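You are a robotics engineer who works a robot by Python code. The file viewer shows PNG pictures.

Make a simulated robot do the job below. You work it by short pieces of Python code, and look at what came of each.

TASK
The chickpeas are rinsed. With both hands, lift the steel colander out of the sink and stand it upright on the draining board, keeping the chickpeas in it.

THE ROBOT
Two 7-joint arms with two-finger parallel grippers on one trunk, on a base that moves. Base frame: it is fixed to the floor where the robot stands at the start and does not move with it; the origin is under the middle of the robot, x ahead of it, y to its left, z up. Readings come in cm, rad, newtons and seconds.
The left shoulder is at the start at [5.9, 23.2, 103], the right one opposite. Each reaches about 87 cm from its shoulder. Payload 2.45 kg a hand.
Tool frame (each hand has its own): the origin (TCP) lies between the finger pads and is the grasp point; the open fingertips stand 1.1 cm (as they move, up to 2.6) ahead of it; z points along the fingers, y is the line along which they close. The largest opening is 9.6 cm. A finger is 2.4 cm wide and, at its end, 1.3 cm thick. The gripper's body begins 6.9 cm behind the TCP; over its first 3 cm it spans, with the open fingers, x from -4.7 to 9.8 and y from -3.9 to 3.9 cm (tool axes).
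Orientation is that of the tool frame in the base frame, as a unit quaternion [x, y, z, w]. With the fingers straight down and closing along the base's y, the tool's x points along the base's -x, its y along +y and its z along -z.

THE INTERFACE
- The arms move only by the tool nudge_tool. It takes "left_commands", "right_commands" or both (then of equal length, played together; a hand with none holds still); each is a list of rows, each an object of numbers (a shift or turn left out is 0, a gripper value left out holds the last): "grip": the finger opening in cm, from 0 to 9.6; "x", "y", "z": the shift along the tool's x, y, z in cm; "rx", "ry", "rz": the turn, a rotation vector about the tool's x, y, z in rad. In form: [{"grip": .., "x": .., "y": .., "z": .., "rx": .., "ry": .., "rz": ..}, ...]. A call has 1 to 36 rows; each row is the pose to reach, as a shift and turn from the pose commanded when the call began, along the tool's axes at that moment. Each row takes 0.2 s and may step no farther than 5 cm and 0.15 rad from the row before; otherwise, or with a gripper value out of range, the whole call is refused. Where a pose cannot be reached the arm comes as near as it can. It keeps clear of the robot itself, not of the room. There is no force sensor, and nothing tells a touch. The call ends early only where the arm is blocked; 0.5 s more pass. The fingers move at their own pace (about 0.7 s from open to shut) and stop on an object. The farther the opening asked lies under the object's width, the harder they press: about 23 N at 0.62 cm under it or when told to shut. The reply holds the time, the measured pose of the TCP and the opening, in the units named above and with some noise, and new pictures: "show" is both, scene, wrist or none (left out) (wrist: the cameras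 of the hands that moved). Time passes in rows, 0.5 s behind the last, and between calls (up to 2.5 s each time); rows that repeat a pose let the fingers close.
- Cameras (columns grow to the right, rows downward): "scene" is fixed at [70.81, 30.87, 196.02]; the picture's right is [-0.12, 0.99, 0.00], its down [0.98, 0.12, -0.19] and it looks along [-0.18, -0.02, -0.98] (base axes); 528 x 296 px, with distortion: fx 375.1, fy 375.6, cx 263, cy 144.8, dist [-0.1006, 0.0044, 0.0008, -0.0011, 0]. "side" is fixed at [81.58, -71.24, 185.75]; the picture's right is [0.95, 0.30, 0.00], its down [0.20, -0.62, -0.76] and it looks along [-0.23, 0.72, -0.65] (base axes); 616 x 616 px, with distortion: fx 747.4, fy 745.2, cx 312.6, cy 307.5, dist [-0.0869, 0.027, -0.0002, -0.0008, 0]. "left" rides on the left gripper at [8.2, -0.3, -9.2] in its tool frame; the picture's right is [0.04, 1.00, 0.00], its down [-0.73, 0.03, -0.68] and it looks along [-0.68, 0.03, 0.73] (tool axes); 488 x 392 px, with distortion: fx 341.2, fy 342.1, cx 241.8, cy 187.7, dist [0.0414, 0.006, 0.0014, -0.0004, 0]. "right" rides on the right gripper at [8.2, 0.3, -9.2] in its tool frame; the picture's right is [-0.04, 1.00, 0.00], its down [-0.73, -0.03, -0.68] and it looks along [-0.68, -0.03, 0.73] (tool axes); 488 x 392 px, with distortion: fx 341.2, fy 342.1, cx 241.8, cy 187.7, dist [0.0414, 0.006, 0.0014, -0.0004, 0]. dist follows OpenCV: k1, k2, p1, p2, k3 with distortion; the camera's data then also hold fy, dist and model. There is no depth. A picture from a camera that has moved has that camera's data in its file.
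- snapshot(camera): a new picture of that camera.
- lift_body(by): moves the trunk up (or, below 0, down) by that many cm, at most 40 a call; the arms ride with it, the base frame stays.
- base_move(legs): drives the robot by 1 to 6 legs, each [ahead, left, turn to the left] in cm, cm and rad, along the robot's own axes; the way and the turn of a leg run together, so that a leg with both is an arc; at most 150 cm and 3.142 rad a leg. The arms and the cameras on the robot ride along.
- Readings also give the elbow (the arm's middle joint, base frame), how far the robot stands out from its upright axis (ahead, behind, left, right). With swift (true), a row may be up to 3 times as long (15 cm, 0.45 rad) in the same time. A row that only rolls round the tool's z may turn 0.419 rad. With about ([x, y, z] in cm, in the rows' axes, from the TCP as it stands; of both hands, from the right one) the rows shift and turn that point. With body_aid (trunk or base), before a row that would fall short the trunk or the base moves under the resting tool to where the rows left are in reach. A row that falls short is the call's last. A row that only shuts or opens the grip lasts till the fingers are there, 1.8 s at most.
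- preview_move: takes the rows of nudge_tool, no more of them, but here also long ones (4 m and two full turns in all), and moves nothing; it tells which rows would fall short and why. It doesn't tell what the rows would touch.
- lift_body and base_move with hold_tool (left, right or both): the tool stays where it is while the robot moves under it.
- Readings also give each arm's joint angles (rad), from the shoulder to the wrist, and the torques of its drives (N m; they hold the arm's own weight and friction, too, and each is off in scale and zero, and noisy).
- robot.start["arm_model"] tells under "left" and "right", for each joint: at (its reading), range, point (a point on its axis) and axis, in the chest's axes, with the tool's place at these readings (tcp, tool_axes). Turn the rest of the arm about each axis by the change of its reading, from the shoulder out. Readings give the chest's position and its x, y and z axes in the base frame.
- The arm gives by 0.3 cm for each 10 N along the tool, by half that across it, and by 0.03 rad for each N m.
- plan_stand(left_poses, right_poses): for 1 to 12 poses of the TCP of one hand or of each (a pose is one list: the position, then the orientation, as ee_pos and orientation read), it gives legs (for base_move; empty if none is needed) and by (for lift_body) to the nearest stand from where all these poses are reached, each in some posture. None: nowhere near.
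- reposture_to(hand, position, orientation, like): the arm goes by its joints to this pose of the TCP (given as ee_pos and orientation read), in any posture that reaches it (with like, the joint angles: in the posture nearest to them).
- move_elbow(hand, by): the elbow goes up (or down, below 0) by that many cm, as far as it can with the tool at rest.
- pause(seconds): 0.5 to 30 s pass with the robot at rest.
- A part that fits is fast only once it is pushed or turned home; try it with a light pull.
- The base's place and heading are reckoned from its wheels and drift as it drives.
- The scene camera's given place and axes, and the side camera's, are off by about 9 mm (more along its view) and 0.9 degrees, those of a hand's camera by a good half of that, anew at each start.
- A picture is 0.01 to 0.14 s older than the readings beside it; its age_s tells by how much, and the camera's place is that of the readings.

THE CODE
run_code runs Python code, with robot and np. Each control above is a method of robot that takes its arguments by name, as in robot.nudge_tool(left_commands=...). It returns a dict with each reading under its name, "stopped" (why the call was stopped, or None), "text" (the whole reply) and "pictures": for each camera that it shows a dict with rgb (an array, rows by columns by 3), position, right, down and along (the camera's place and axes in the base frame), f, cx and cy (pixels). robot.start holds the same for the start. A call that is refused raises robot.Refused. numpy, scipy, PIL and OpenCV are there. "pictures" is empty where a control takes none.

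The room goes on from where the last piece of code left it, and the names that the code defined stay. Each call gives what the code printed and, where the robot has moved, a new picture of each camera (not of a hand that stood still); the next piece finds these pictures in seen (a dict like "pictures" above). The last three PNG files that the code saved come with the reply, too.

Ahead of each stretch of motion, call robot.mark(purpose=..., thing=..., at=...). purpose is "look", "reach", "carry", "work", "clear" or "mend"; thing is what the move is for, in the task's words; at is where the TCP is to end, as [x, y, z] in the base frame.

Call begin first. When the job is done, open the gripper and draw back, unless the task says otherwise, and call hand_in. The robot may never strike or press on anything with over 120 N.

Request:
begin()

```text
The code runs in /workdir/runs/start0.
t: 0.0
left_ee_pos: [41.53, 43.36, 119.04]
left_orientation: [0.0, 1.0, 0.0, 0.0]
left_opening: 9.6
left_joint angles: [0.019, 2.307, 0.572, 1.379, 2.274, -1.951, 0.234]
left_joint torques: [10.21, 10.73, 5.96, -4.6, 0.0, -0.06, 0.02]
left_elbow: [12.57, 47.51, 126.5]
right_ee_pos: [38.25, 1.13, 123.43]
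right_orientation: [0.0, 1.0, -0.002, -0.001]
right_opening: 9.58
right_joint angles: [2.611, 0.152, -1.461, 1.225, -0.794, 2.009, -1.838]
right_joint torques: [12.8, 4.73, 5.96, -4.34, -0.12, 0.06, 0.08]
right_elbow: [28.08, -25.4, 129.05]
trunk travel left (down, up): [-20.0, 36.7]
robot x, y, heading: [-0.21, -0.11, -0.004]
stands out: [46.2, 27.6, 55.6, 32.2]
chest position: [4.4, 0.29, 103.14]
chest axes: [[0.9812, -0.0005, -0.1932], [0.0, 1.0, -0.0025], [0.1932, 0.0024, 0.9812]]
at 0 s; pictures: scene, right, left, side
```

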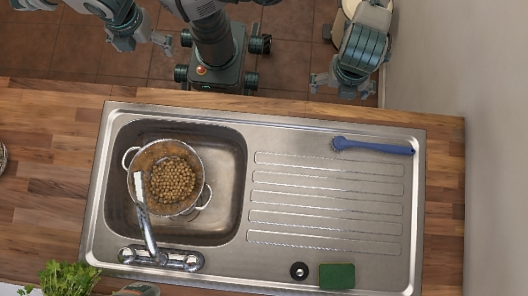

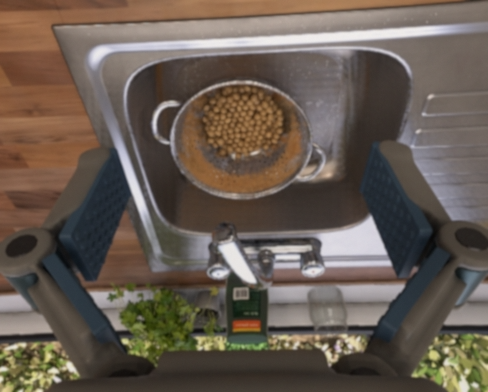

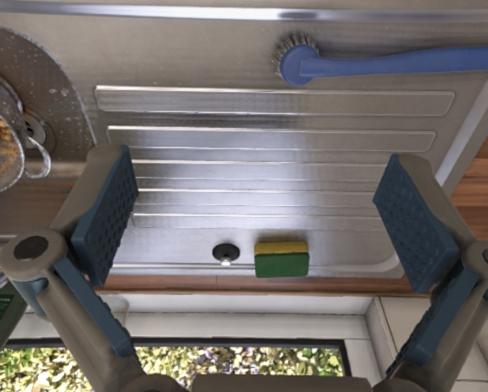

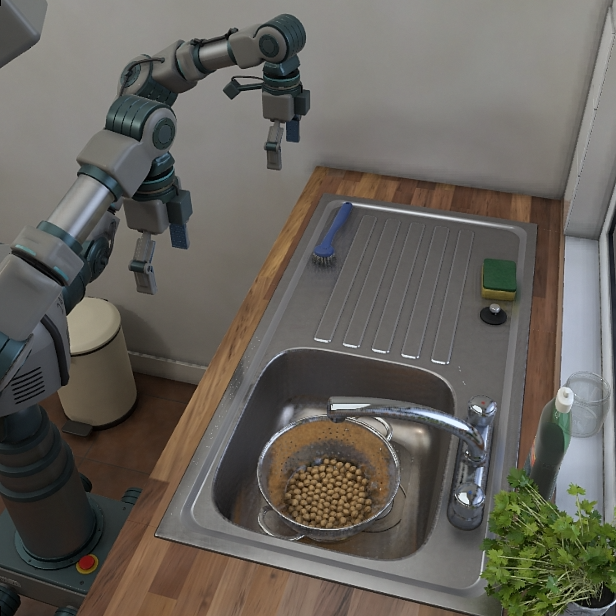

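```python
from PIL import Image
import cv2, json
P=robot.start['pictures']
for k,p in P.items():
    print(k,{a:(b if a!='rgb' else b.shape) for a,b in p.items()})
def crop(p,box,s,name):
    im=Image.fromarray(p['rgb']).crop(box)
    im=im.resize((im.width*s,im.height*s),Image.BICUBIC); im.save(name)
crop(P['scene'],(95,115,255,285),6,'a.png')
crop(P['side'],(235,370,515,570),4,'b.png')
crop(P['right'],(130,60,350,300),4,'c.png')
print(robot.start['arm_model'])
print([k for k in robot.start])
```

```text
scene {'position': array([ 70.81,  30.87, 196.02]), 'right': array([-0.1218,  0.9926,  0.    ]), 'down': array([ 0.9753,  0.1197, -0.1854]), 'along': array([-0.184 , -0.0226, -0.9827]), 'f': 375.1, 'cx': 263.0, 'cy': 144.8, 'fy': 375.6, 'dist': array([-0.1006,  0.0044,  0.0008, -0.0011,  0.    ]), 'model': 'radial', 'age_s': 0.094, 'rgb': (296, 528, 3)}
right {'position': array([ 30.18,   1.23, 132.88]), 'right': array([ 4.080e-02,  9.992e-01, -9.000e-04]), 'down': array([ 0.7342, -0.0293,  0.6783]), 'along': array([ 0.6777, -0.0283, -0.7348]), 'f': 341.2, 'cx': 241.8, 'cy': 187.7, 'fy': 342.1, 'dist': array([ 0.0414,  0.006 ,  0.0014, -0.0004,  0.    ]), 'model': 'radial', 'age_s': 0.095, 'rgb': (392, 488, 3)}
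left {'position': array([ 33.4 ,  42.97, 128.33]), 'right': array([-0.0404,  0.9992, -0.0014]), 'down': array([0.7337, 0.0306, 0.6788]), 'along': array([ 0.6783,  0.0263, -0.7344]), 'f': 341.2, 'cx': 241.8, 'cy': 187.7, 'fy': 342.1, 'dist': array([ 0.0414,  0.006 ,  0.0014, -0.0004,  0.    ]), 'model': 'radial', 'age_s': 0.096, 'rgb': (392, 488, 3)}
side {'position': array([ 81.58, -71.24, 185.75]), 'right': array([0.9539, 0.3   , 0.    ]), 'down': array([ 0.1959, -0.6228, -0.7575]), 'along': array([-0.2273,  0.7226, -0.6529]), 'f': 747.4, 'cx': 312.6, 'cy': 307.5, 'fy': 745.2, 'dist': array([-0.0869,  0.027 , -0.0002, -0.0008,  0.    ]), 'model': 'radial', 'age_s': 0.088, 'rgb': (616, 616, 3)}
{'left': {'at': [0.02007, 2.3082, 0.57177, 1.37829, 2.27486, -1.95163, 0.23387], 'range': [[-1.15192, 2.96706], [-0.40143, 2.56563], [-2.56563, 2.56563], [0.03491, 2.51327], [-2.86234, 2.86234], [-2.00713, 2.00713], [-3.00197, 3.00197]], 'point': [[1.55, 15.89, 0.1], [1.55, 22.99, 0.12], [1.38, 30.59, 7.06], [3.51, 47.23, 24.52], [11.22, 47.45, 31.78], [28.73, 42.79, 43.43], [29.81, 42.81, 38.04]], 'axis': [[0.0005, -1.0, -0.0024], [0.9997, 0.0004, 0.024], [0.0165, -0.7386, -0.6739], [0.5556, 0.5671, -0.608], [-0.8127, 0.2163, -0.541], [-0.2261, -0.9729, -0.0493], [-0.1963, -0.0041, 0.9805]], 'slides': [False, False, False, False, False, False, False], 'tcp': [32.78, 42.88, 23.17], 'tool_axes': [[-0.9805, -0.0004, -0.1963], [-0.0012, 1.0, 0.0039], [0.1963, 0.0041, -0.9805]]}, 'right': {'at': [2.61084, 0.15202, -1.46102, 1.22505, -0.79465, 2.00852, -1.83713], 'range': [[-1.15192, 2.96706], [-0.40143, 2.56563], [-2.56563, 2.56563], [0.03491, 2.51327], [-2.86234, 2.86234], [-2.00713, 2.00713], [-3.00197, 3.00197]], 'point': [[1.57, -16.39, 0.02], [1.57, -23.49, 0.01], [6.69, -25.07,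 8.8], [18.57, -25.76, 29.89], [21.54, -18.37, 36.86], [24.77, 0.41, 46.9], [25.85, 0.43, 41.51]], 'axis': [[0.0005, -1.0, -0.0024], [0.8644, 0.0016, -0.5027], [0.497, -0.1532, 0.8541], [-0.8675, -0.1099, 0.4851], [0.1501, 0.872, 0.4658], [-0.9462, 0.2634, -0.1882], [0.1962, 0.004, -0.9806]], 'slides': [False, False, False, False, False, False, False], 'tcp': [28.82, 0.5, 26.64], 'tool_axes': [[-0.9806, 0.0001, -0.1962], [-0.0007, 1.0, 0.004], [0.1962, 0.004, -0.9806]]}}
['stopped', 'text', 't', 'left_ee_pos', 'left_orientation', 'left_opening', 'left_joint angles', 'left_joint torques', 'left_elbow', 'right_ee_pos', 'right_orientation', 'right_opening', 'right_joint angles', 'right_joint torques', 'right_elbow', 'trunk travel left (down, up)', 'robot x, y, heading', 'stands out', 'chest position', 'chest axes', 'pictures', 'arm_model']
at 0 s; pictures: a.png, b.png, c.png
```

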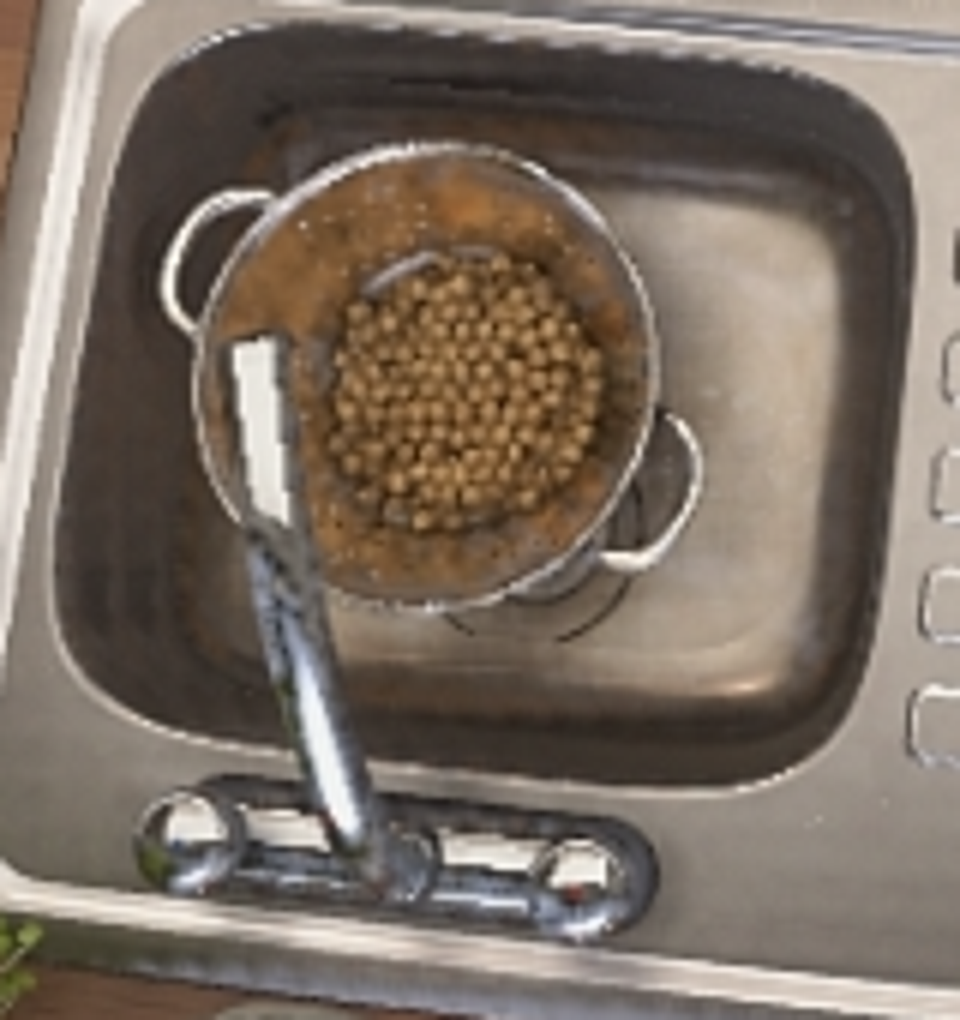

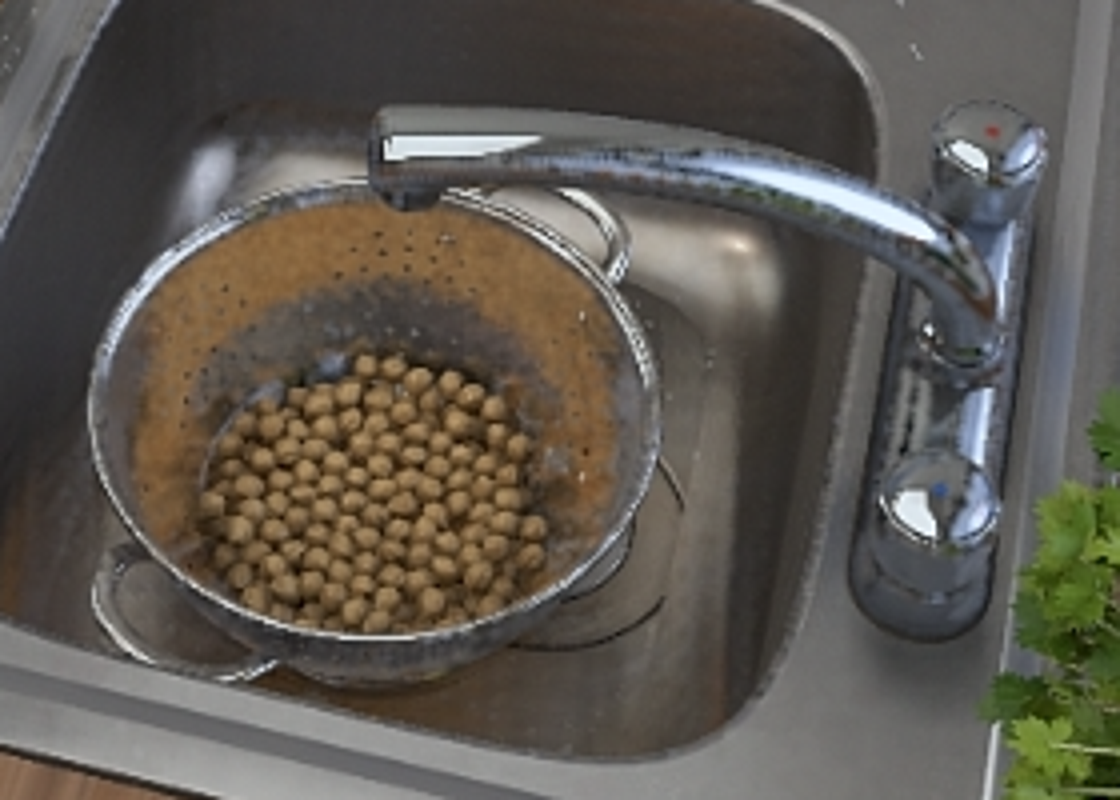

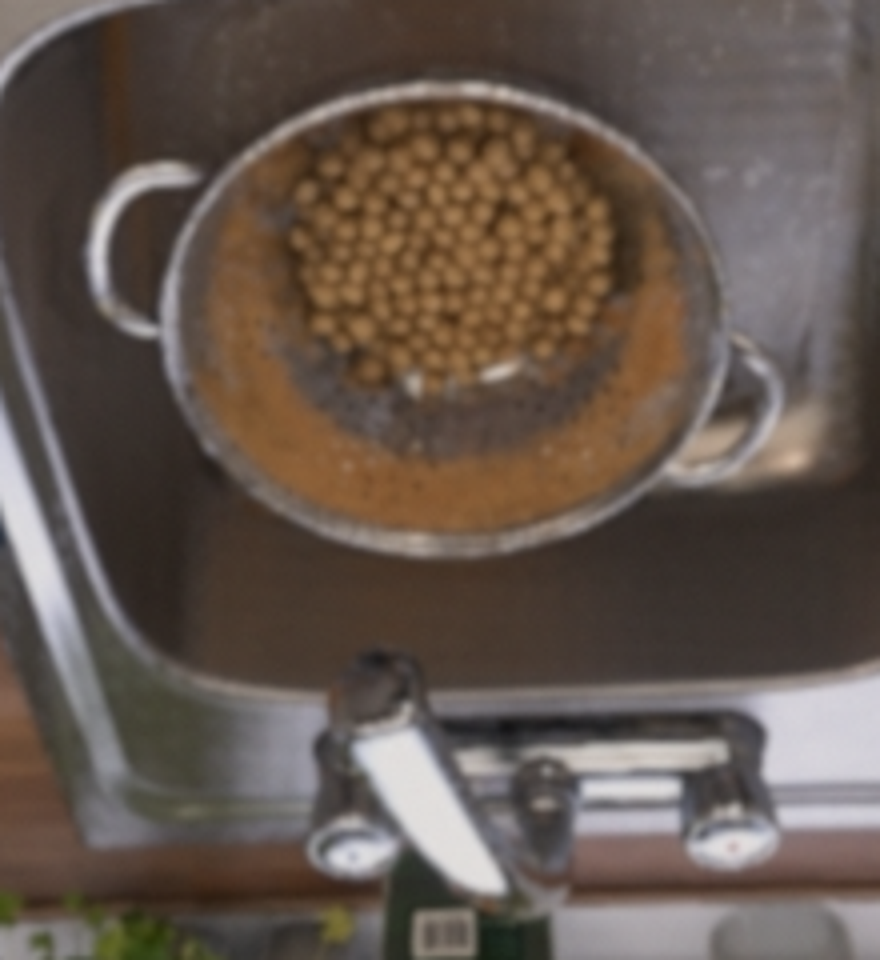

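```python
from PIL import ImageDraw
def K(p): return np.array([[p['f'],0,p['cx']],[0,p.get('fy',p['f']),p['cy']],[0,0,1.]])
def Rm(p): return np.array([p['right'],p['down'],p['along']])
def ray(p,uv):
    n=cv2.undistortPoints(np.array(uv,float).reshape(-1,1,2),K(p),np.array(p['dist'],float)).reshape(-1,2)
    d=np.c_[n,np.ones(len(n))]@Rm(p)
    d/=np.linalg.norm(d,axis=1)[:,None]
    return d[0] if np.ndim(uv)==1 else d
def proj(p,X):
    X=np.array(X,float); Xc=(X.reshape(-1,3)-p['position'])@Rm(p).T
    uv,_=cv2.projectPoints(Xc.reshape(-1,1,3),np.zeros(3),np.zeros(3),K(p),np.array(p['dist'],float))
    uv=uv.reshape(-1,2)
    return uv[0] if X.ndim==1 else uv
def onz(p,uv,z):
    d=ray(p,uv); o=np.array(p['position'])
    return o+d*((z-o[2])/d[...,2])[...,None] if d.ndim>1 else o+d*(z-o[2])/d[2]
def tri(obs):
    A=np.zeros((3,3));b=np.zeros(3)
    for p,uv in obs:
        d=ray(p,uv);M=np.eye(3)-np.outer(d,d);A+=M;b+=M@p['position']
    X=np.linalg.solve(A,b)
    return X,[np.round(proj(p,X)-uv,1) for p,uv in obs]
def grid(p,box,s,name,step=10,pts=None):
    im=Image.fromarray(p['rgb']).crop(box)
    im=im.resize((im.width*s,im.height*s),Image.BICUBIC); d=ImageDraw.Draw(im)
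    if step:
      for x in range((box[0]//step+1)*step,box[2],step):
        X=(x-box[0]+.5)*s; d.line([(X,0),(X,8)],fill='yellow'); d.text((X-8,10),str(x),fill='yellow')
        for y in range((box[1]//step+1)*step,box[3],step):
            Y=(y-box[1]+.5)*s; d.ellipse([X-1,Y-1,X+1,Y+1],fill='cyan')
      for y in range((box[1]//step+1)*step,box[3],step):
        Y=(y-box[1]+.5)*s; d.text((2,Y-5),str(y),fill='yellow')
    if pts is not None:
        for u,v in pts:
            X=(u-box[0]+.5)*s;Y=(v-box[1]+.5)*s; d.ellipse([X-1.5,Y-1.5,X+1.5,Y+1.5],fill='red')
    im.save(name)
grid(P['scene'],(0,70,528,296),3,'a.png',step=20)
grid(P['side'],(140,150,616,616),3,'b.png',step=20)
grid(P['right'],(0,0,488,392),3,'c.png',step=20)
```

```text
at 0 s; pictures: a.png, b.png, c.png
```

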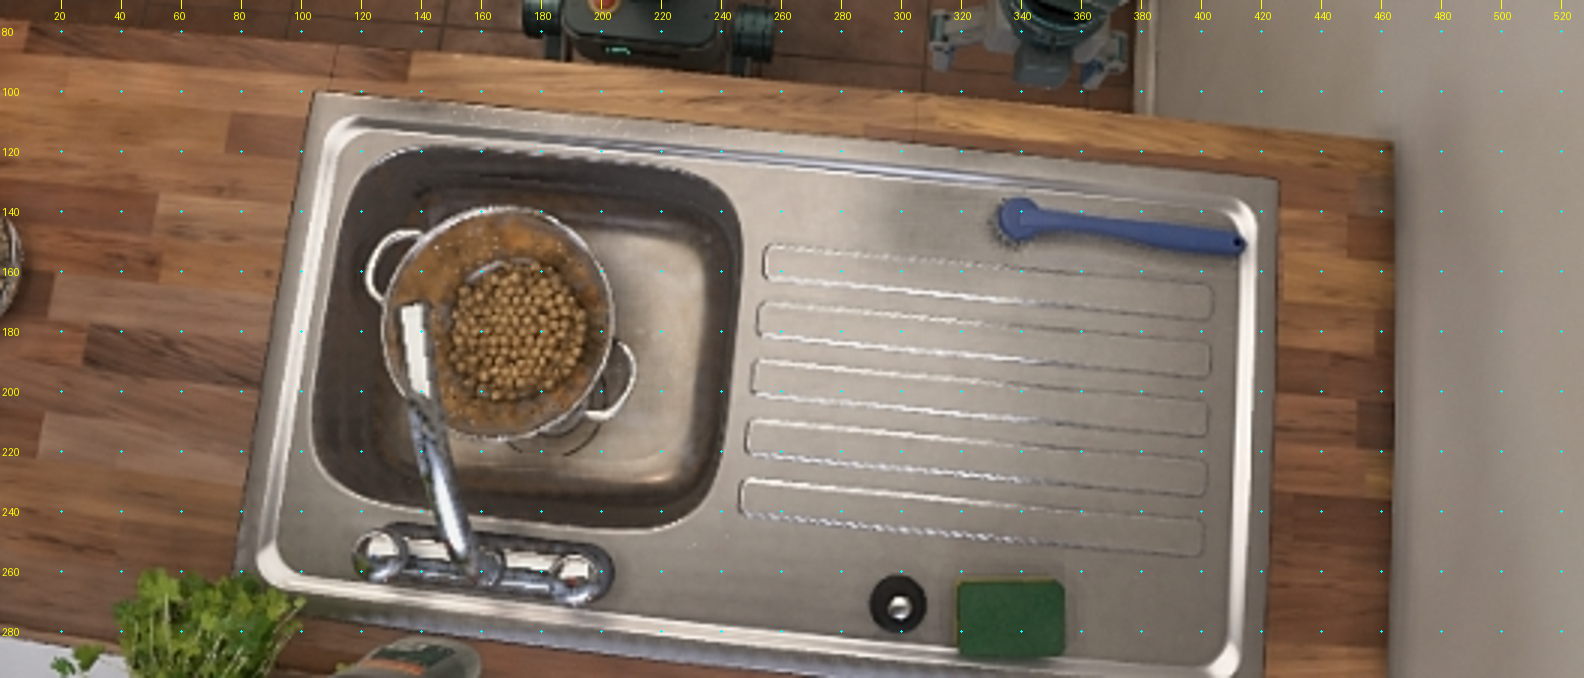

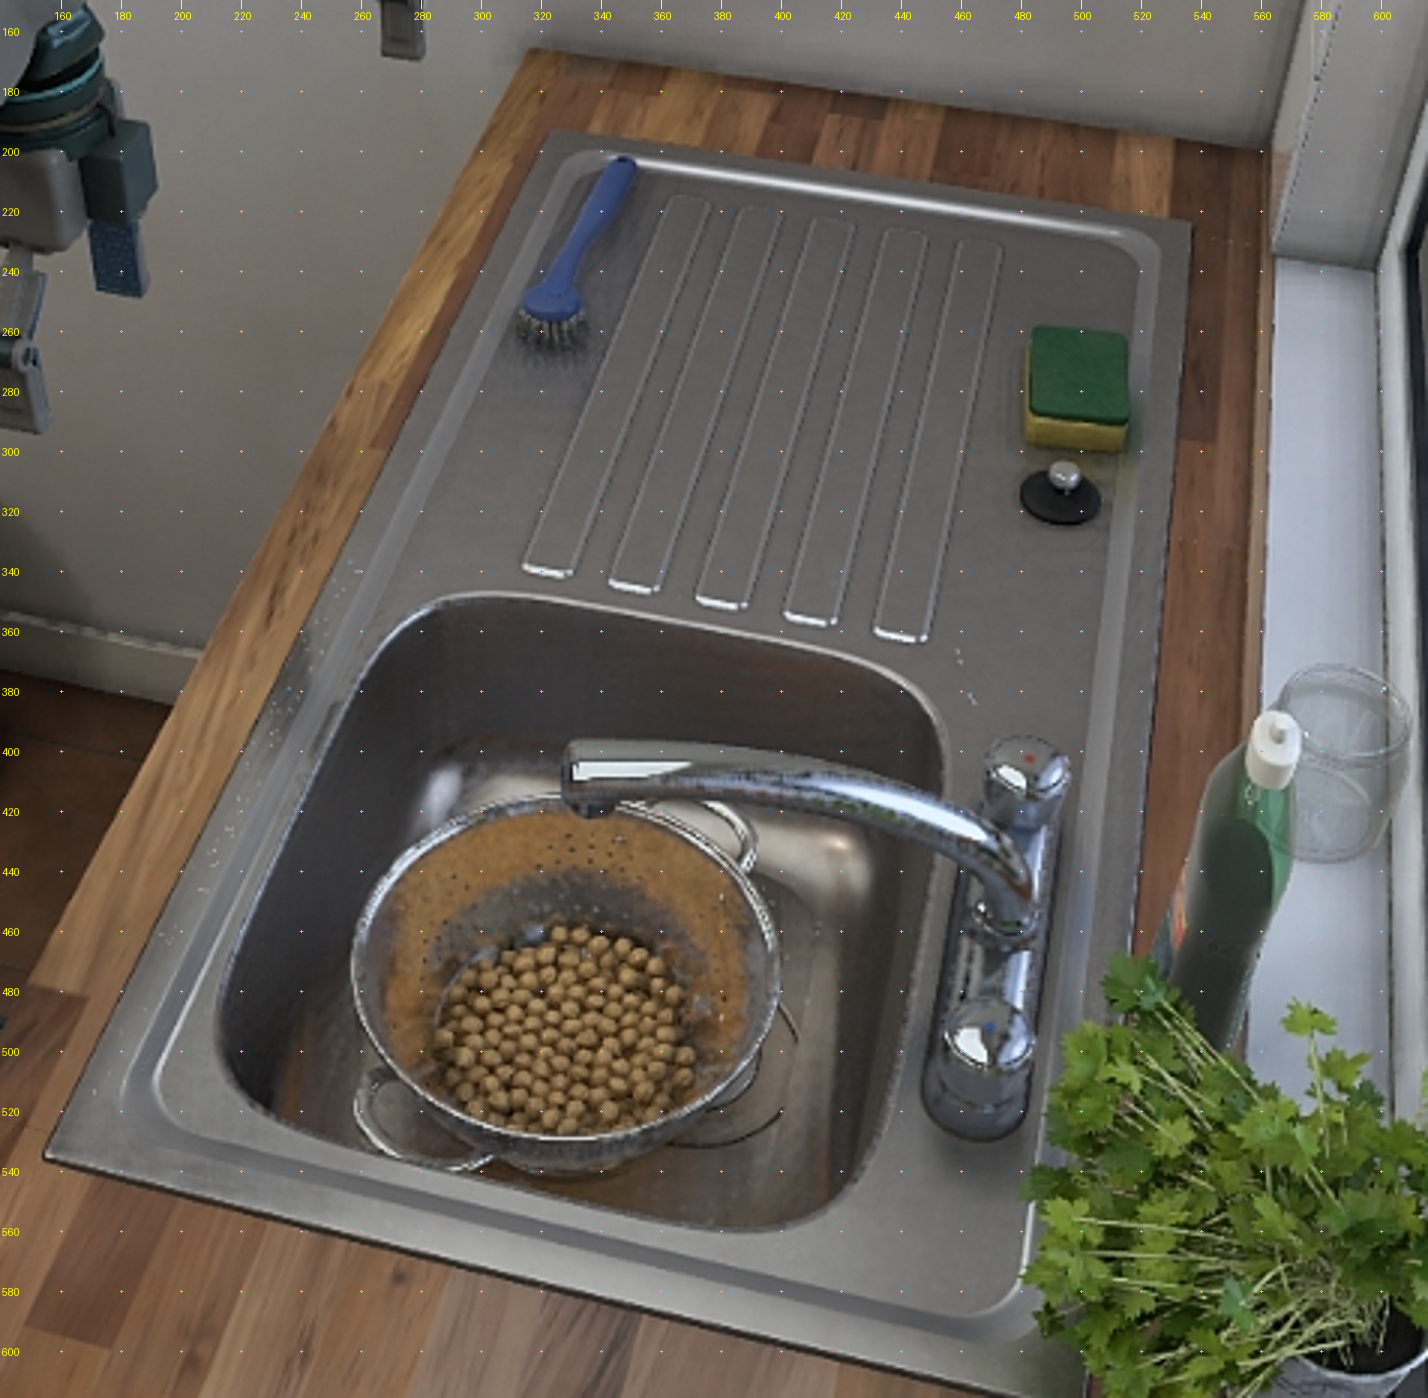

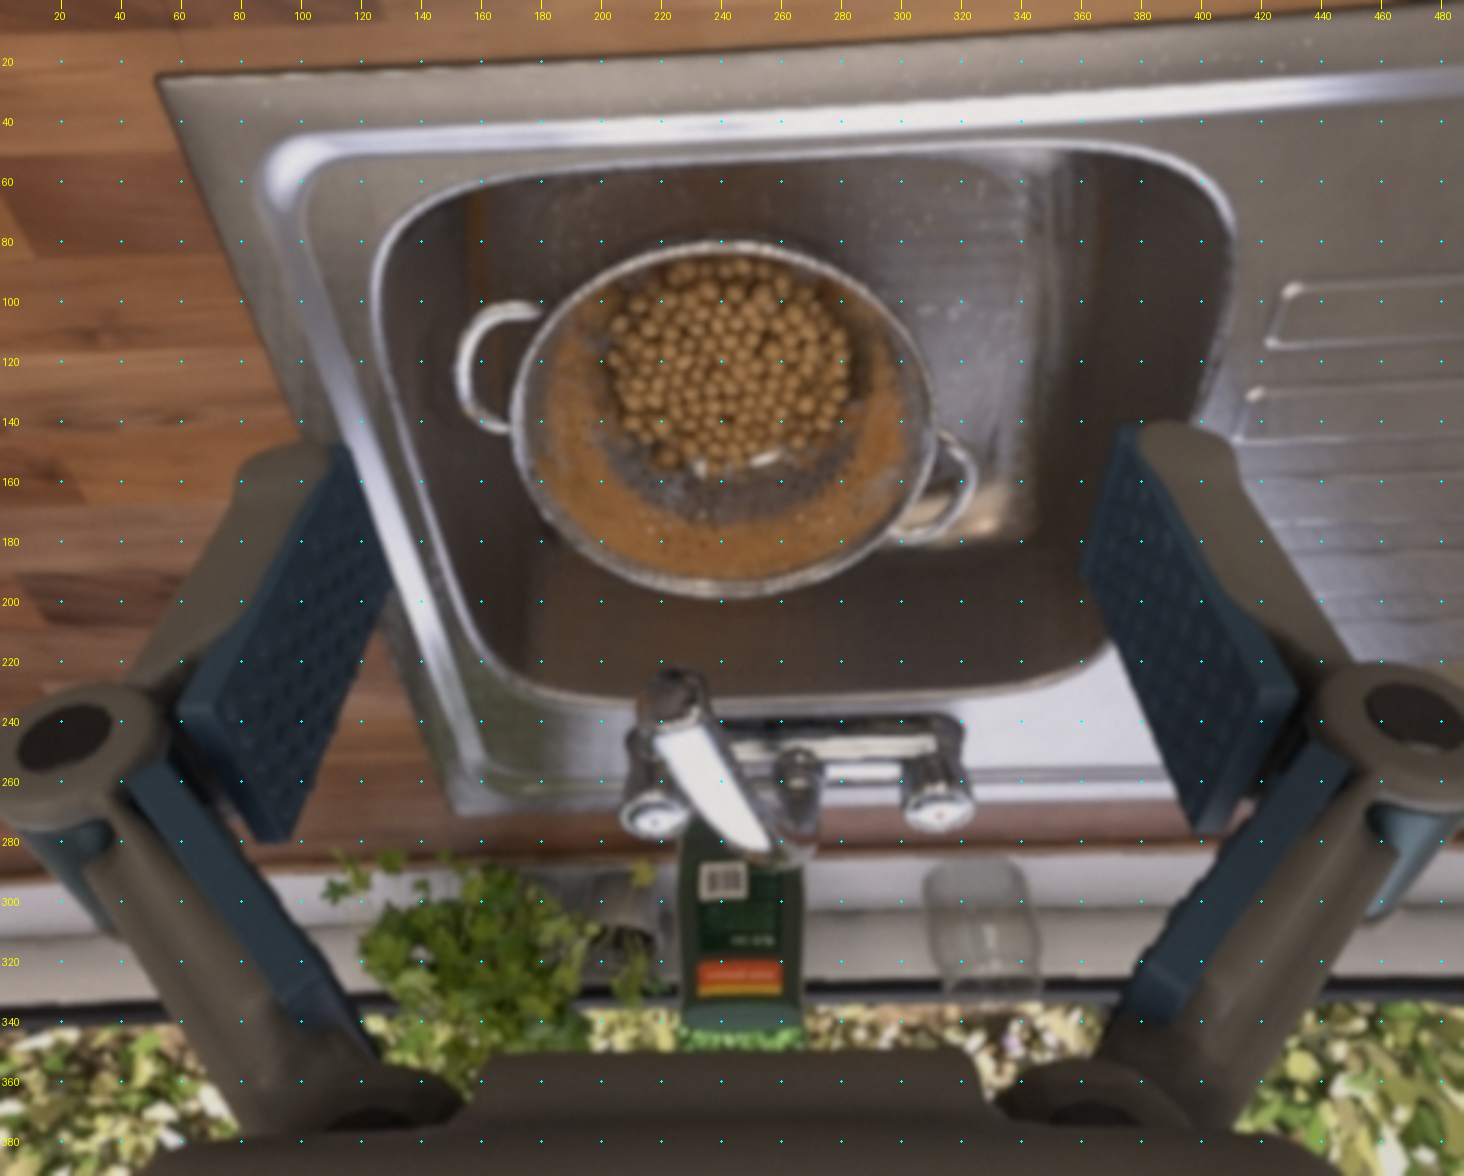

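```python
grid(P['left'],(0,0,488,392),3,'a.png',step=20)
grid(P['side'],(245,385,415,550),8,'b.png',step=10)
grid(P['scene'],(110,130,220,230),12,'c.png',step=10)
```

```text
at 0 s; pictures: a.png, b.png, c.png
```

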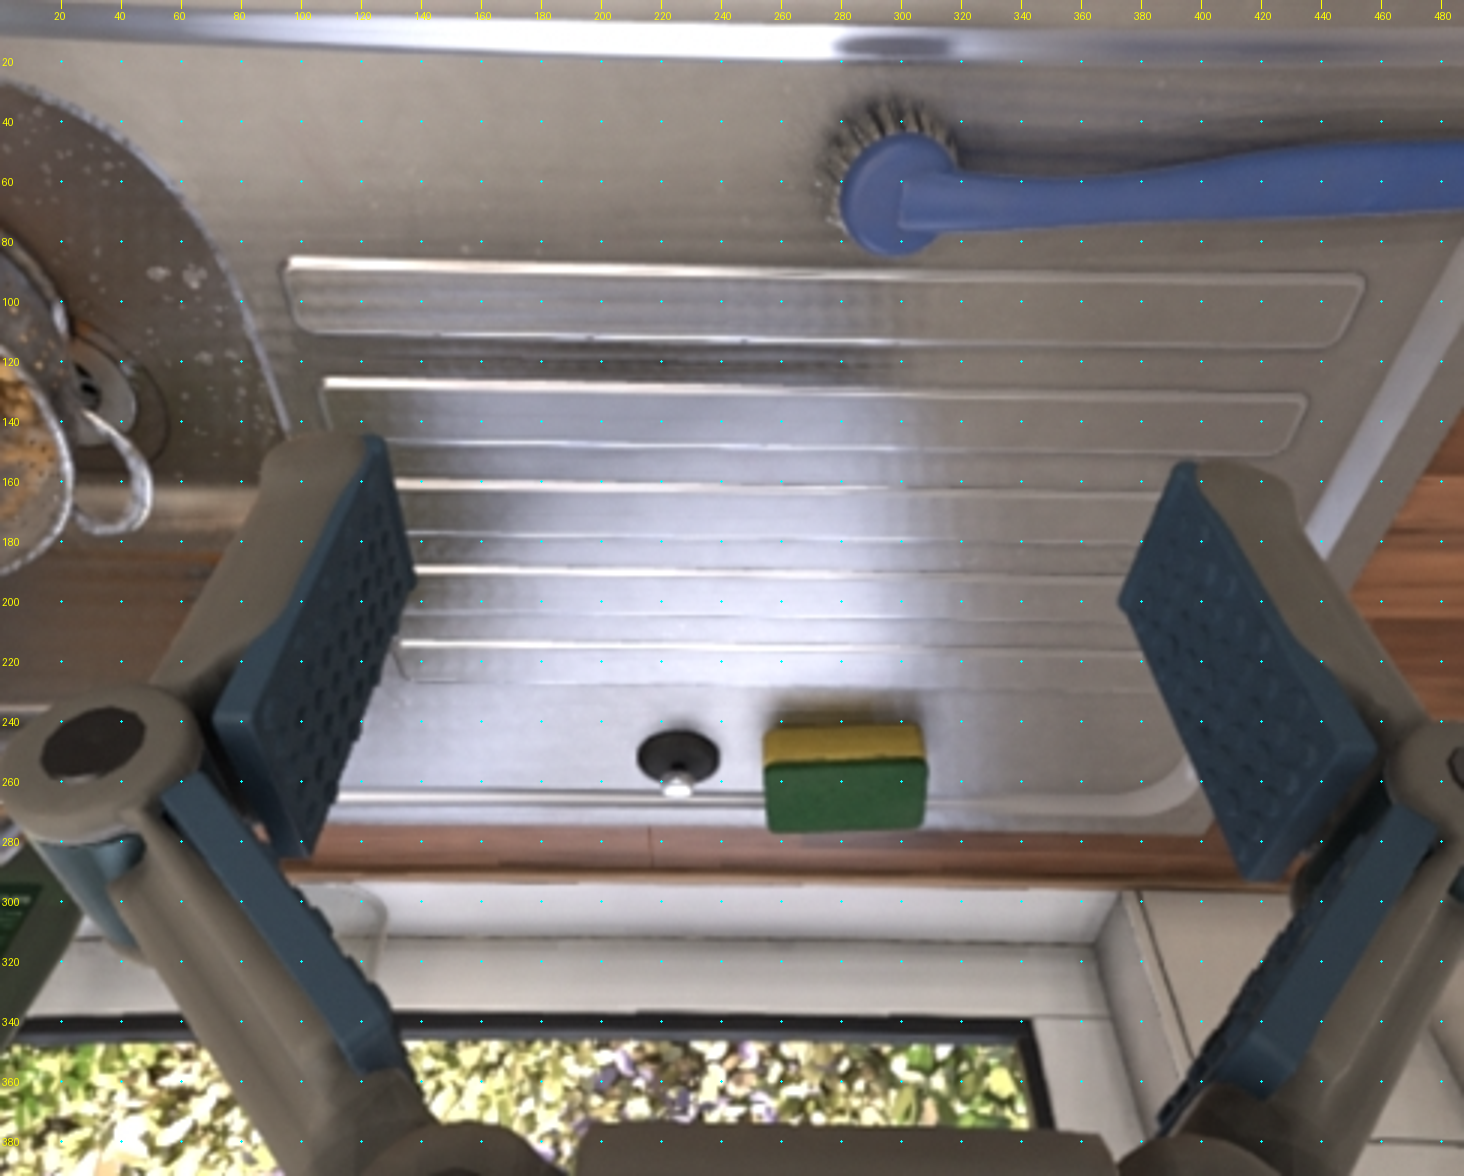

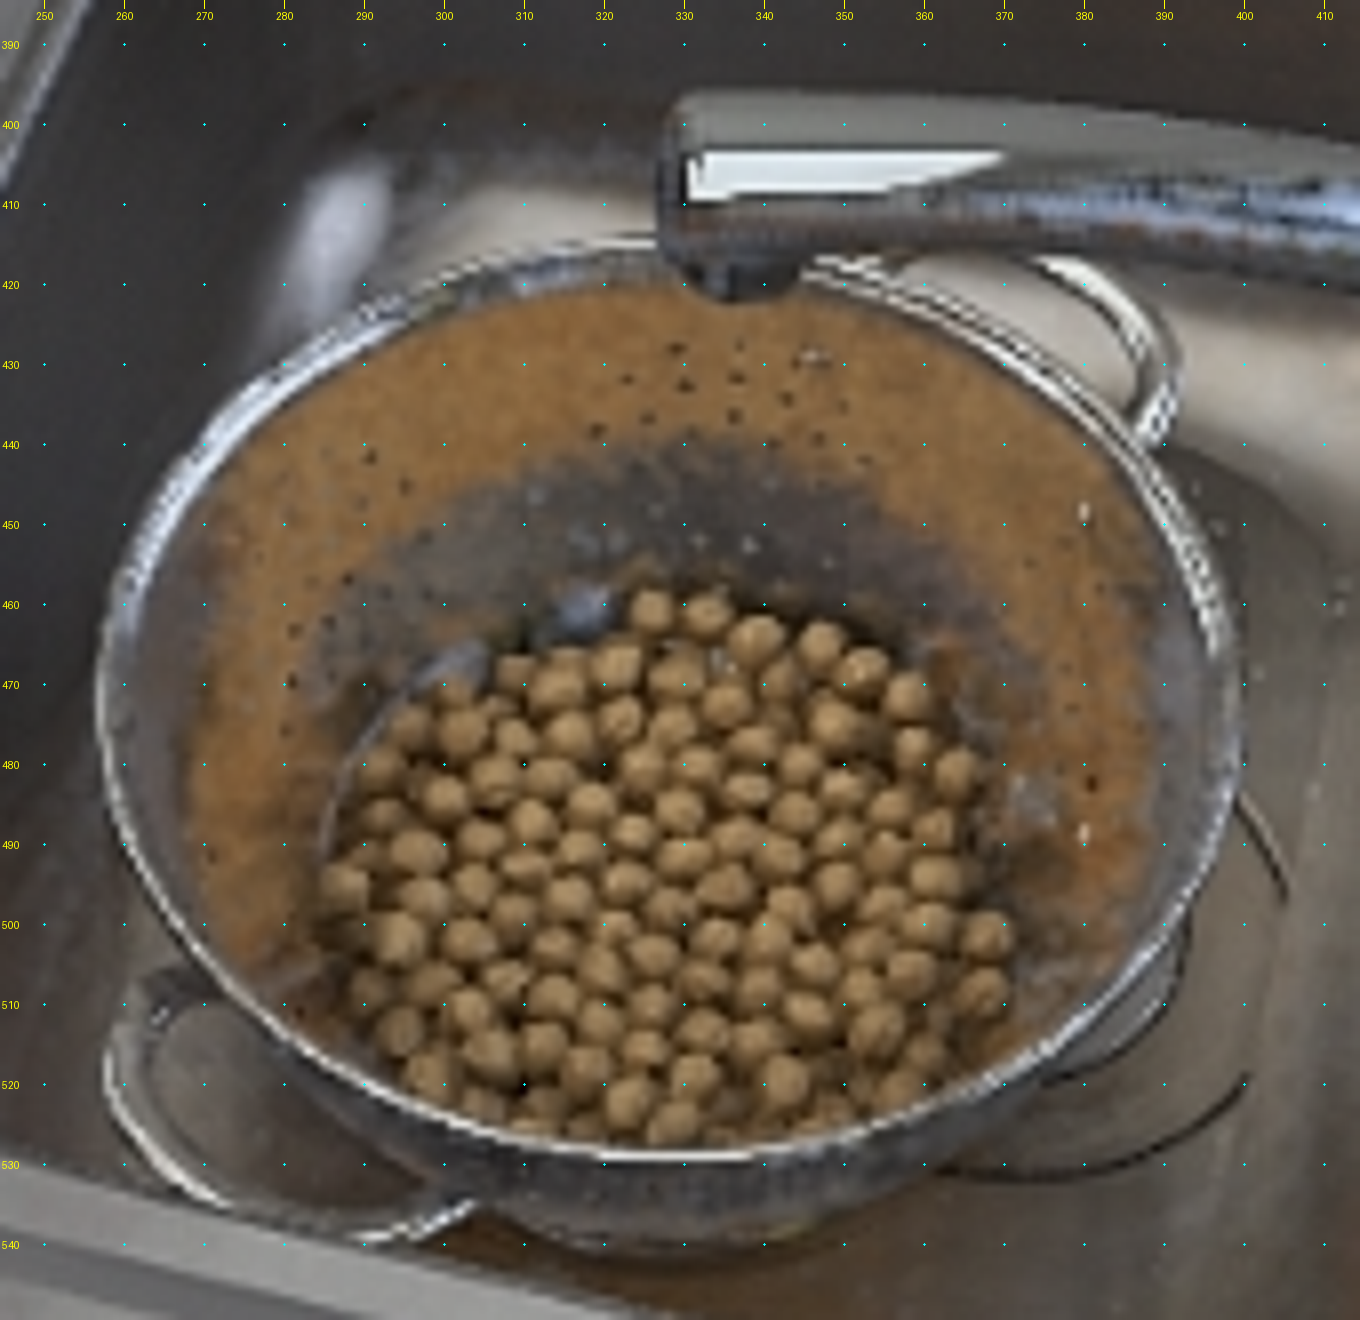

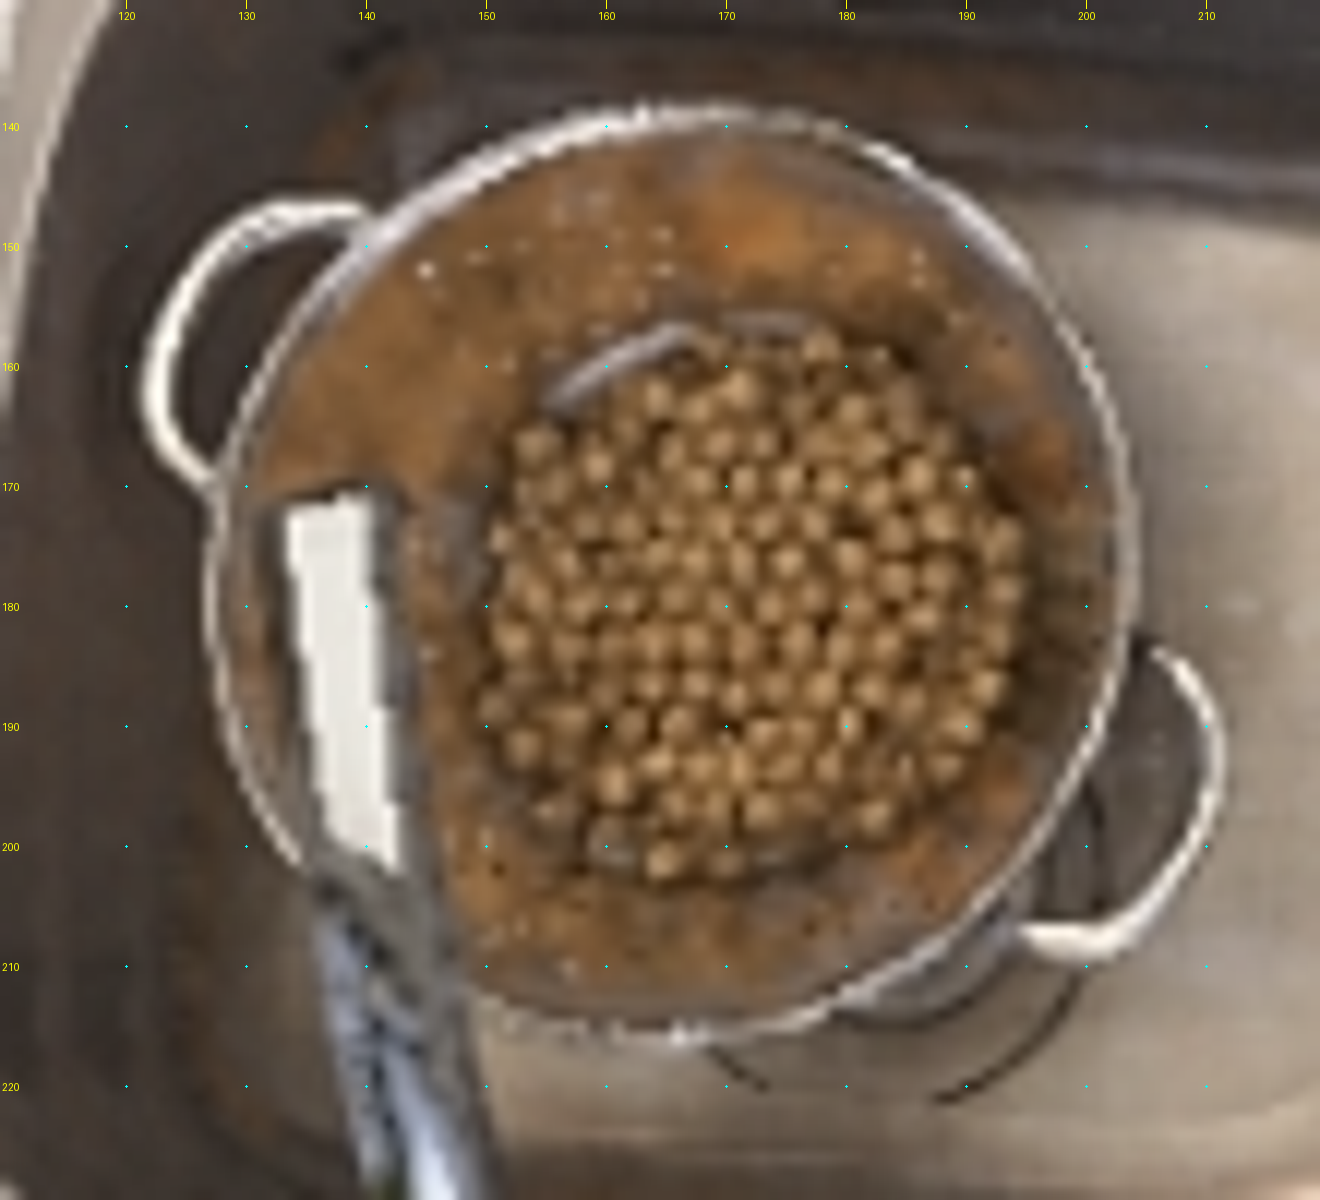

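```python
from scipy.optimize import least_squares
from scipy.spatial.transform import Rotation as Rot
pts={
'A':{'scene':(104.3,100),'side':(154.5,535),'right':(51.5,24.7)},
'B':{'scene':(425.7,129.3),'side':(323,192.7)},
'C':{'side':(536.5,223.7),'left':(401,277.5)},
'red':{'scene':(191,264),'side':(482.7,402.3),'right':(312.7,271.3)},
'blue':{'side':(469.3,492),'right':(218,273.5)},
'plug':{'scene':(299.3,272),'side':(494.3,307.7),'left':(225.3,261)},
'sp1':{'scene':(318.5,263),'side':(482,288),'left':(254,254)},
'cw':{'scene':(464,116.5),'side':(316,165.5)},
'r1a':{'scene':(255,150.5),'side':(314,338.5),'right':(429,95.5),'left':(95.5,86)},
'r1b':{'scene':(253.5,162),'side':(329.5,341.5),'right':(422,114.5),'left':(99,110)},
'r2a':{'scene':(253,170),'side':(342.5,343.5),'right':(417,130),'left':(107,126)},
'r5b':{'scene':(246,241),'side':(448,363),'left':(134,226)},
'r1c':{'scene':(404,164),'side':(364,214),'left':(455,91.5)},
'brush':{'scene':(338.7,142),'side':(323.3,249.5),'left':(299,63.5)},
}
for k,o in pts.items():
    X,r=tri([(P[c],uv) for c,uv in o.items()]); print(k,X.round(1),r)
rim={'scene':[(127,178),(130,163.5),(140,149.7),(150,143.4),(160,139.8),(170,139),(183,142.4),(193,150),(200,160),(203.4,174),(201,189),(195,200.7),(185,210),(175,214.8),(165,215.7),(132,198)],
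'side':[(257.3,472),(260,491),(270,505.5),(290,520),(310,527),(330,529),(350,526.3),(370,519),(390,501),(398.5,480),(396,462),(387,441.5),(370,426.5),(350,418.5),(320,415.5),(300,420),(280,431.5),(263,451)],
'right':[(171.5,140),(176,120),(190,101),(210,88),(240,81.5),(270,86),(295,103),(308,124),(310,145),(303,166),(285,184),(260,194),(240,196),(215,192),(190,177),(176,159)],
'left':[(10,124),(19,140),(22.5,160),(19,176),(10,186)]}
hR={'scene':[(139,147.5),(133,147),(128,149.5),(124,155),(122.3,162),(123.5,167),(126.5,170)],
'side':[(267,507.3),(262,511),(260,518),(263,526),(270,533),(280,537),(290,538),(298,536.5),(303,534.5)],
'right':[(178,103.7),(170,102.5),(162,106),(156,114),(153.7,124),(156,134),(162,140.3),(168,142.3)]}
hL={'scene':[(206,184),(209.5,187.5),(211,193),(209.3,199.5),(205,205.3),(201,208),(195.5,207.5)],
'side':[(376,417.5),(383,421),(388,427),(389.5,433),(388,439)],
'right':[(313,144),(319,149),(323,158),(321,167),(314,175),(305,179),(298,178)],
'left':[(28,137.5),(37,143),(45,153),(48,163),(45,172),(37,176),(29,174),(25,170)]}
cams=['scene','side','right','left']
def adj(p,d):
    q=dict(p); R=Rot.from_rotvec(d[3:]).as_matrix()
    q['position']=np.array(p['position'])+d[:3]
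    for a in('right','down','along'): q[a]=R@np.array(p[a])
    return q
names=list(pts)
X0=np.array([tri([(P[c],uv) for c,uv in pts[k].items()])[0] for k in names])
th=np.linspace(0,2*np.pi,240)
def model(m):
    cx,cy,cz,r,yaw,a,b,r0,z0,sl=m
    ring=np.c_[cx+r*np.cos(th),cy+r*np.sin(th),cz+0*th]
    t=np.linspace(-2.0,2.0,80)
    hs=[]
    for s in(1,-1):
        u=s*np.array([np.cos(yaw),np.sin(yaw),0]);v=np.array([-u[1],u[0],0])
        rad=r0+a*np.cos(t)
        hs.append(np.array([cx,cy,cz])+np.outer(rad,u)+np.outer(b*np.sin(t),v)+np.outer(z0+sl*a*np.cos(t),[0,0,1]))
    return ring,hs[0],hs[1]
def dcurve(p,C,uvs):
    U=proj(p,C);out=[]
    A=U[:-1];B=U[1:];D=B-A
    for q in uvs:
        t=np.clip(((q-A)*D).sum(1)/(D*D).sum(1),0,1);E=q-(A+t[:,None]*D);i=np.argmin((E*E).sum(1))
        out.append((E[i,0]*D[i,1]-E[i,1]*D[i,0])/np.linalg.norm(D[i]))
    return out
def unpack(x):
    C={c:adj(P[c],x[6*i:6*i+6]) for i,c in enumerate(cams)}
    return C,x[24:34],x[34:].reshape(-1,3)
def res(x):
    C,m,X=unpack(x);r=[]
    for i,c in enumerate(cams):
        s=1 if i<2 else .55
        r+=list(x[6*i:6*i+3]/(.6*s))+list(x[6*i+3:6*i+6]/(.01*s))
    for k,Xk in zip(names,X):
        for c,uv in pts[k].items(): r+=list((proj(C[c],Xk)-uv)/.8)
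    ring,a,b=model(m)
    for c in rim: r+=list(np.array(dcurve(C[c],ring,np.array(rim[c])))/.7)
    for c in hL: r+=list(np.array(dcurve(C[c],a,np.array(hL[c])))/.7)
    for c in hR: r+=list(np.array(dcurve(C[c],b,np.array(hR[c])))/.7)
    i=names.index
    r+=[(X[i('A'),2]-X[i('B'),2])/.1,(X[i('A'),2]-X[i('C'),2])/.1]
    return np.array(r)
print(tri([(P['scene'],(165.2,177.3)),(P['side'],(328,470)),(P['right'],(241,141))]))
x0=np.r_[np.zeros(24),[57,0,87,11.3,1.2,3.5,4,11,-1,0],X0.ravel()]
s=least_squares(res,x0,loss='soft_l1',x_scale='jac')
C,m,X=unpack(s.x)
print(s.cost,len(s.fun));print(s.x[:24].reshape(4,6).round(3));print(m.round(2))
for k,Xk in zip(names,X):print(k,Xk.round(1))
```

```text
A [ 42.6 -21.   90.4] [array([-1.8, -2.5]), array([5.7, 0.9]), array([ 2.4, -2.3])]
B [39.2 75.7 89.9] [array([-0.1, -4. ]), array([4.8, 1.3])]
C [88.  74.8 92.3] [array([ 0.2, -0.4]), array([-0.5, -0.5])]
red [84.6 13.1 96.9] [array([-3.3, -3.8]), array([6.4, 1.7]), array([ 5.7, -0.9])]
blue [84.  -5.3 97.5] [array([-0.5,  0.5]), array([0.4, 0.4])]
plug [83.4 42.1 93. ] [array([-0.3, -3.9]), array([ 5.4, -0.2]), array([ 0.1, -0.3])]
sp1 [80.4 46.8 93.5] [array([-0.3, -4. ]), array([ 5.7, -0.4]), array([-0.2, -0.7])]
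cw [33.6 87.7 89.8] [array([-0. , -3.8]), array([4.3, 1.3])]
r1a [52.7 25.9 90.5] [array([-1.4, -1.2]), array([7.1, 1. ]), array([ 7.3, -6.1]), array([-5.4, -1.4])]
r1b [55.7 25.8 90.6] [array([-1.6, -2.3]), array([7.3, 1.2]), array([ 6.1, -3.8]), array([-3.3, -1.4])]
r2a [58.1 26.1 90.6] [array([-1.4, -1.8]), array([7.1, 1.2]), array([ 6.8, -4.6]), array([-4.5, -0.8])]
r5b [77.3 26.9 90.8] [array([-0.4, -3.6]), array([ 5.6, -0.1]), array([ 0.4, -0.5])]
r1c [51.1 68.6 91.2] [array([-2. , -2.6]), array([ 5.2, -0.4]), array([ 3.8, -3.5])]
brush [47.4 49.2 93.8] [array([-0.4, -3.4]), array([6.1, 0.1]), array([-1.2, -3.8])]
(array([62.54561956,  0.35139902, 86.527514  ]), [array([-1.6, -3.3]), array([5. , 2.3]), array([ 3.7, -0. ])])
36.91802951546199 214
[[-0.17   0.054 -0.037 -0.007 -0.001 -0.006]
 [ 0.658 -0.043  0.004 -0.004  0.002 -0.013]
 [-0.278  0.161 -0.015 -0.001  0.002  0.011]
 [ 0.139 -0.166  0.025 -0.001  0.004 -0.003]]
[63.16  0.26 86.77 11.38  1.2   2.76  3.78 11.8  -1.01  0.2 ]
A [ 42.8 -21.1  90.3]
B [40.8 74.8 90.3]
C [90.7 76.  90.4]
red [85.2 13.  96.1]
blue [85.5 -4.8 96.2]
plug [84.5 41.7 92.2]
sp1 [81.5 46.6 92.7]
cw [35.5 86.8 90.1]
r1a [53.1 26.  89.9]
r1b [56.1 25.8 90.2]
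r2a [58.5 26.1 90. ]
r5b [78.1 26.3 90.2]
r1c [52.1 68.8 90.1]
brush [48.1 49.3 93. ]
at 0 s; pictures: none, as the robot has not moved
```

```python
ring,hA,hB=model(m)
allp=np.r_[ring[::3],hA[::3],hB[::3]]
grid(C['side'],(245,385,415,550),6,'b.png',step=0,pts=proj(C['side'],allp))
grid(C['right'],(130,60,350,300),5,'c.png',step=10,pts=proj(C['right'],allp))
print('handle tips',hA[40].round(2),hB[40].round(2))
# spout
print('spout tip', tri([(C['scene'],(137.5,171)),(C['side'],(328.5,407)),(C['right'],(223,236))]))
print('spout hl end', tri([(C['scene'],(137,171)),(C['side'],(330.5,406)),(C['right'],(225,245))]))
print('tap base', tri([(C['scene'],(160,258)),(C['side'],(474,455)),(C['right'],(265,256))]))
# basin outline
bs=[(106,180),(110,150),(120,127),(140,118.5),(180,122),(220,130),(238,138),(246.5,160),(244,190),(240,222),(230,240),(210,246),(170,243),(130,236),(110,224),(104,205)]
print(onz(C['scene'],bs,90).round(1))
# gripper check
for h in('left','right'):
    t=np.array(robot.start[h+'_ee_pos'])
    for sy in(-1,1):
        q=t+[0,sy*5.45,-1.1]
        print(h,q,proj(C['side'],q).round(1),proj(P['side'],q).round(1),proj(C['scene'],q).round(1))
grid(C['side'],(90,20,330,310),5,'a.png',step=10)
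# drain
print('drain',tri([(C['scene'],(183,204)),(C['left'],(27,128))]))
```

```text
handle tips [68.31 13.88 86.32] [ 58.01 -13.37  86.32]
spout tip (array([ 63.78067686,  -2.01714817, 104.755464  ]), [array([-0.8, -0.1]), array([ 0.9, -0.8]), array([ 0.5, -1.5])])
spout hl end (array([ 64.09383609,  -1.94490134, 105.53597014]), [array([-1.3,  0.8]), array([ 1.2, -3.3]), array([-1.1, -4.1])])
tap base (array([85.26542036,  4.24922681, 92.94298433]), [array([ 0.9, -0.4]), array([-1.1,  2. ]), array([0.3, 1.8])])
[[ 66.4 -15.9  90. ]
 [ 57.6 -16.4  90. ]
 [ 50.5 -14.7  90. ]
 [ 47.3  -9.1  90. ]
 [ 47.    2.9  90. ]
 [ 48.   14.9  90. ]
 [ 49.8  20.4  90. ]
 [ 55.8  23.7  90. ]
 [ 64.4  24.   90. ]
 [ 73.3  24.   90. ]
 [ 78.5  21.9  90. ]
 [ 80.8  16.6  90. ]
 [ 81.4   5.4  90. ]
 [ 81.   -6.2  90. ]
 [ 78.5 -12.5  90. ]
 [ 73.5 -15.2  90. ]]
left [ 41.53  37.91 117.94] [270.5 167.3] [281.8 170.1] [312.6  84.5]
left [ 41.53  48.81 117.94] [289.5 139.1] [300.9 142. ] [361.9  90.2]
right [ 38.25  -4.32 122.33] [142.6 289.9] [153.7 291.6] [120.9  43.1]
right [ 38.25   6.58 122.33] [176.6 243.8] [187.9 245.9] [169.8  47.5]
drain (array([70.38631226,  3.94737505, 73.3739073 ]), [array([0.5, 0.4]), array([-1.3, -0.5])])
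at 0 s; pictures: b.png, c.png, a.png
```

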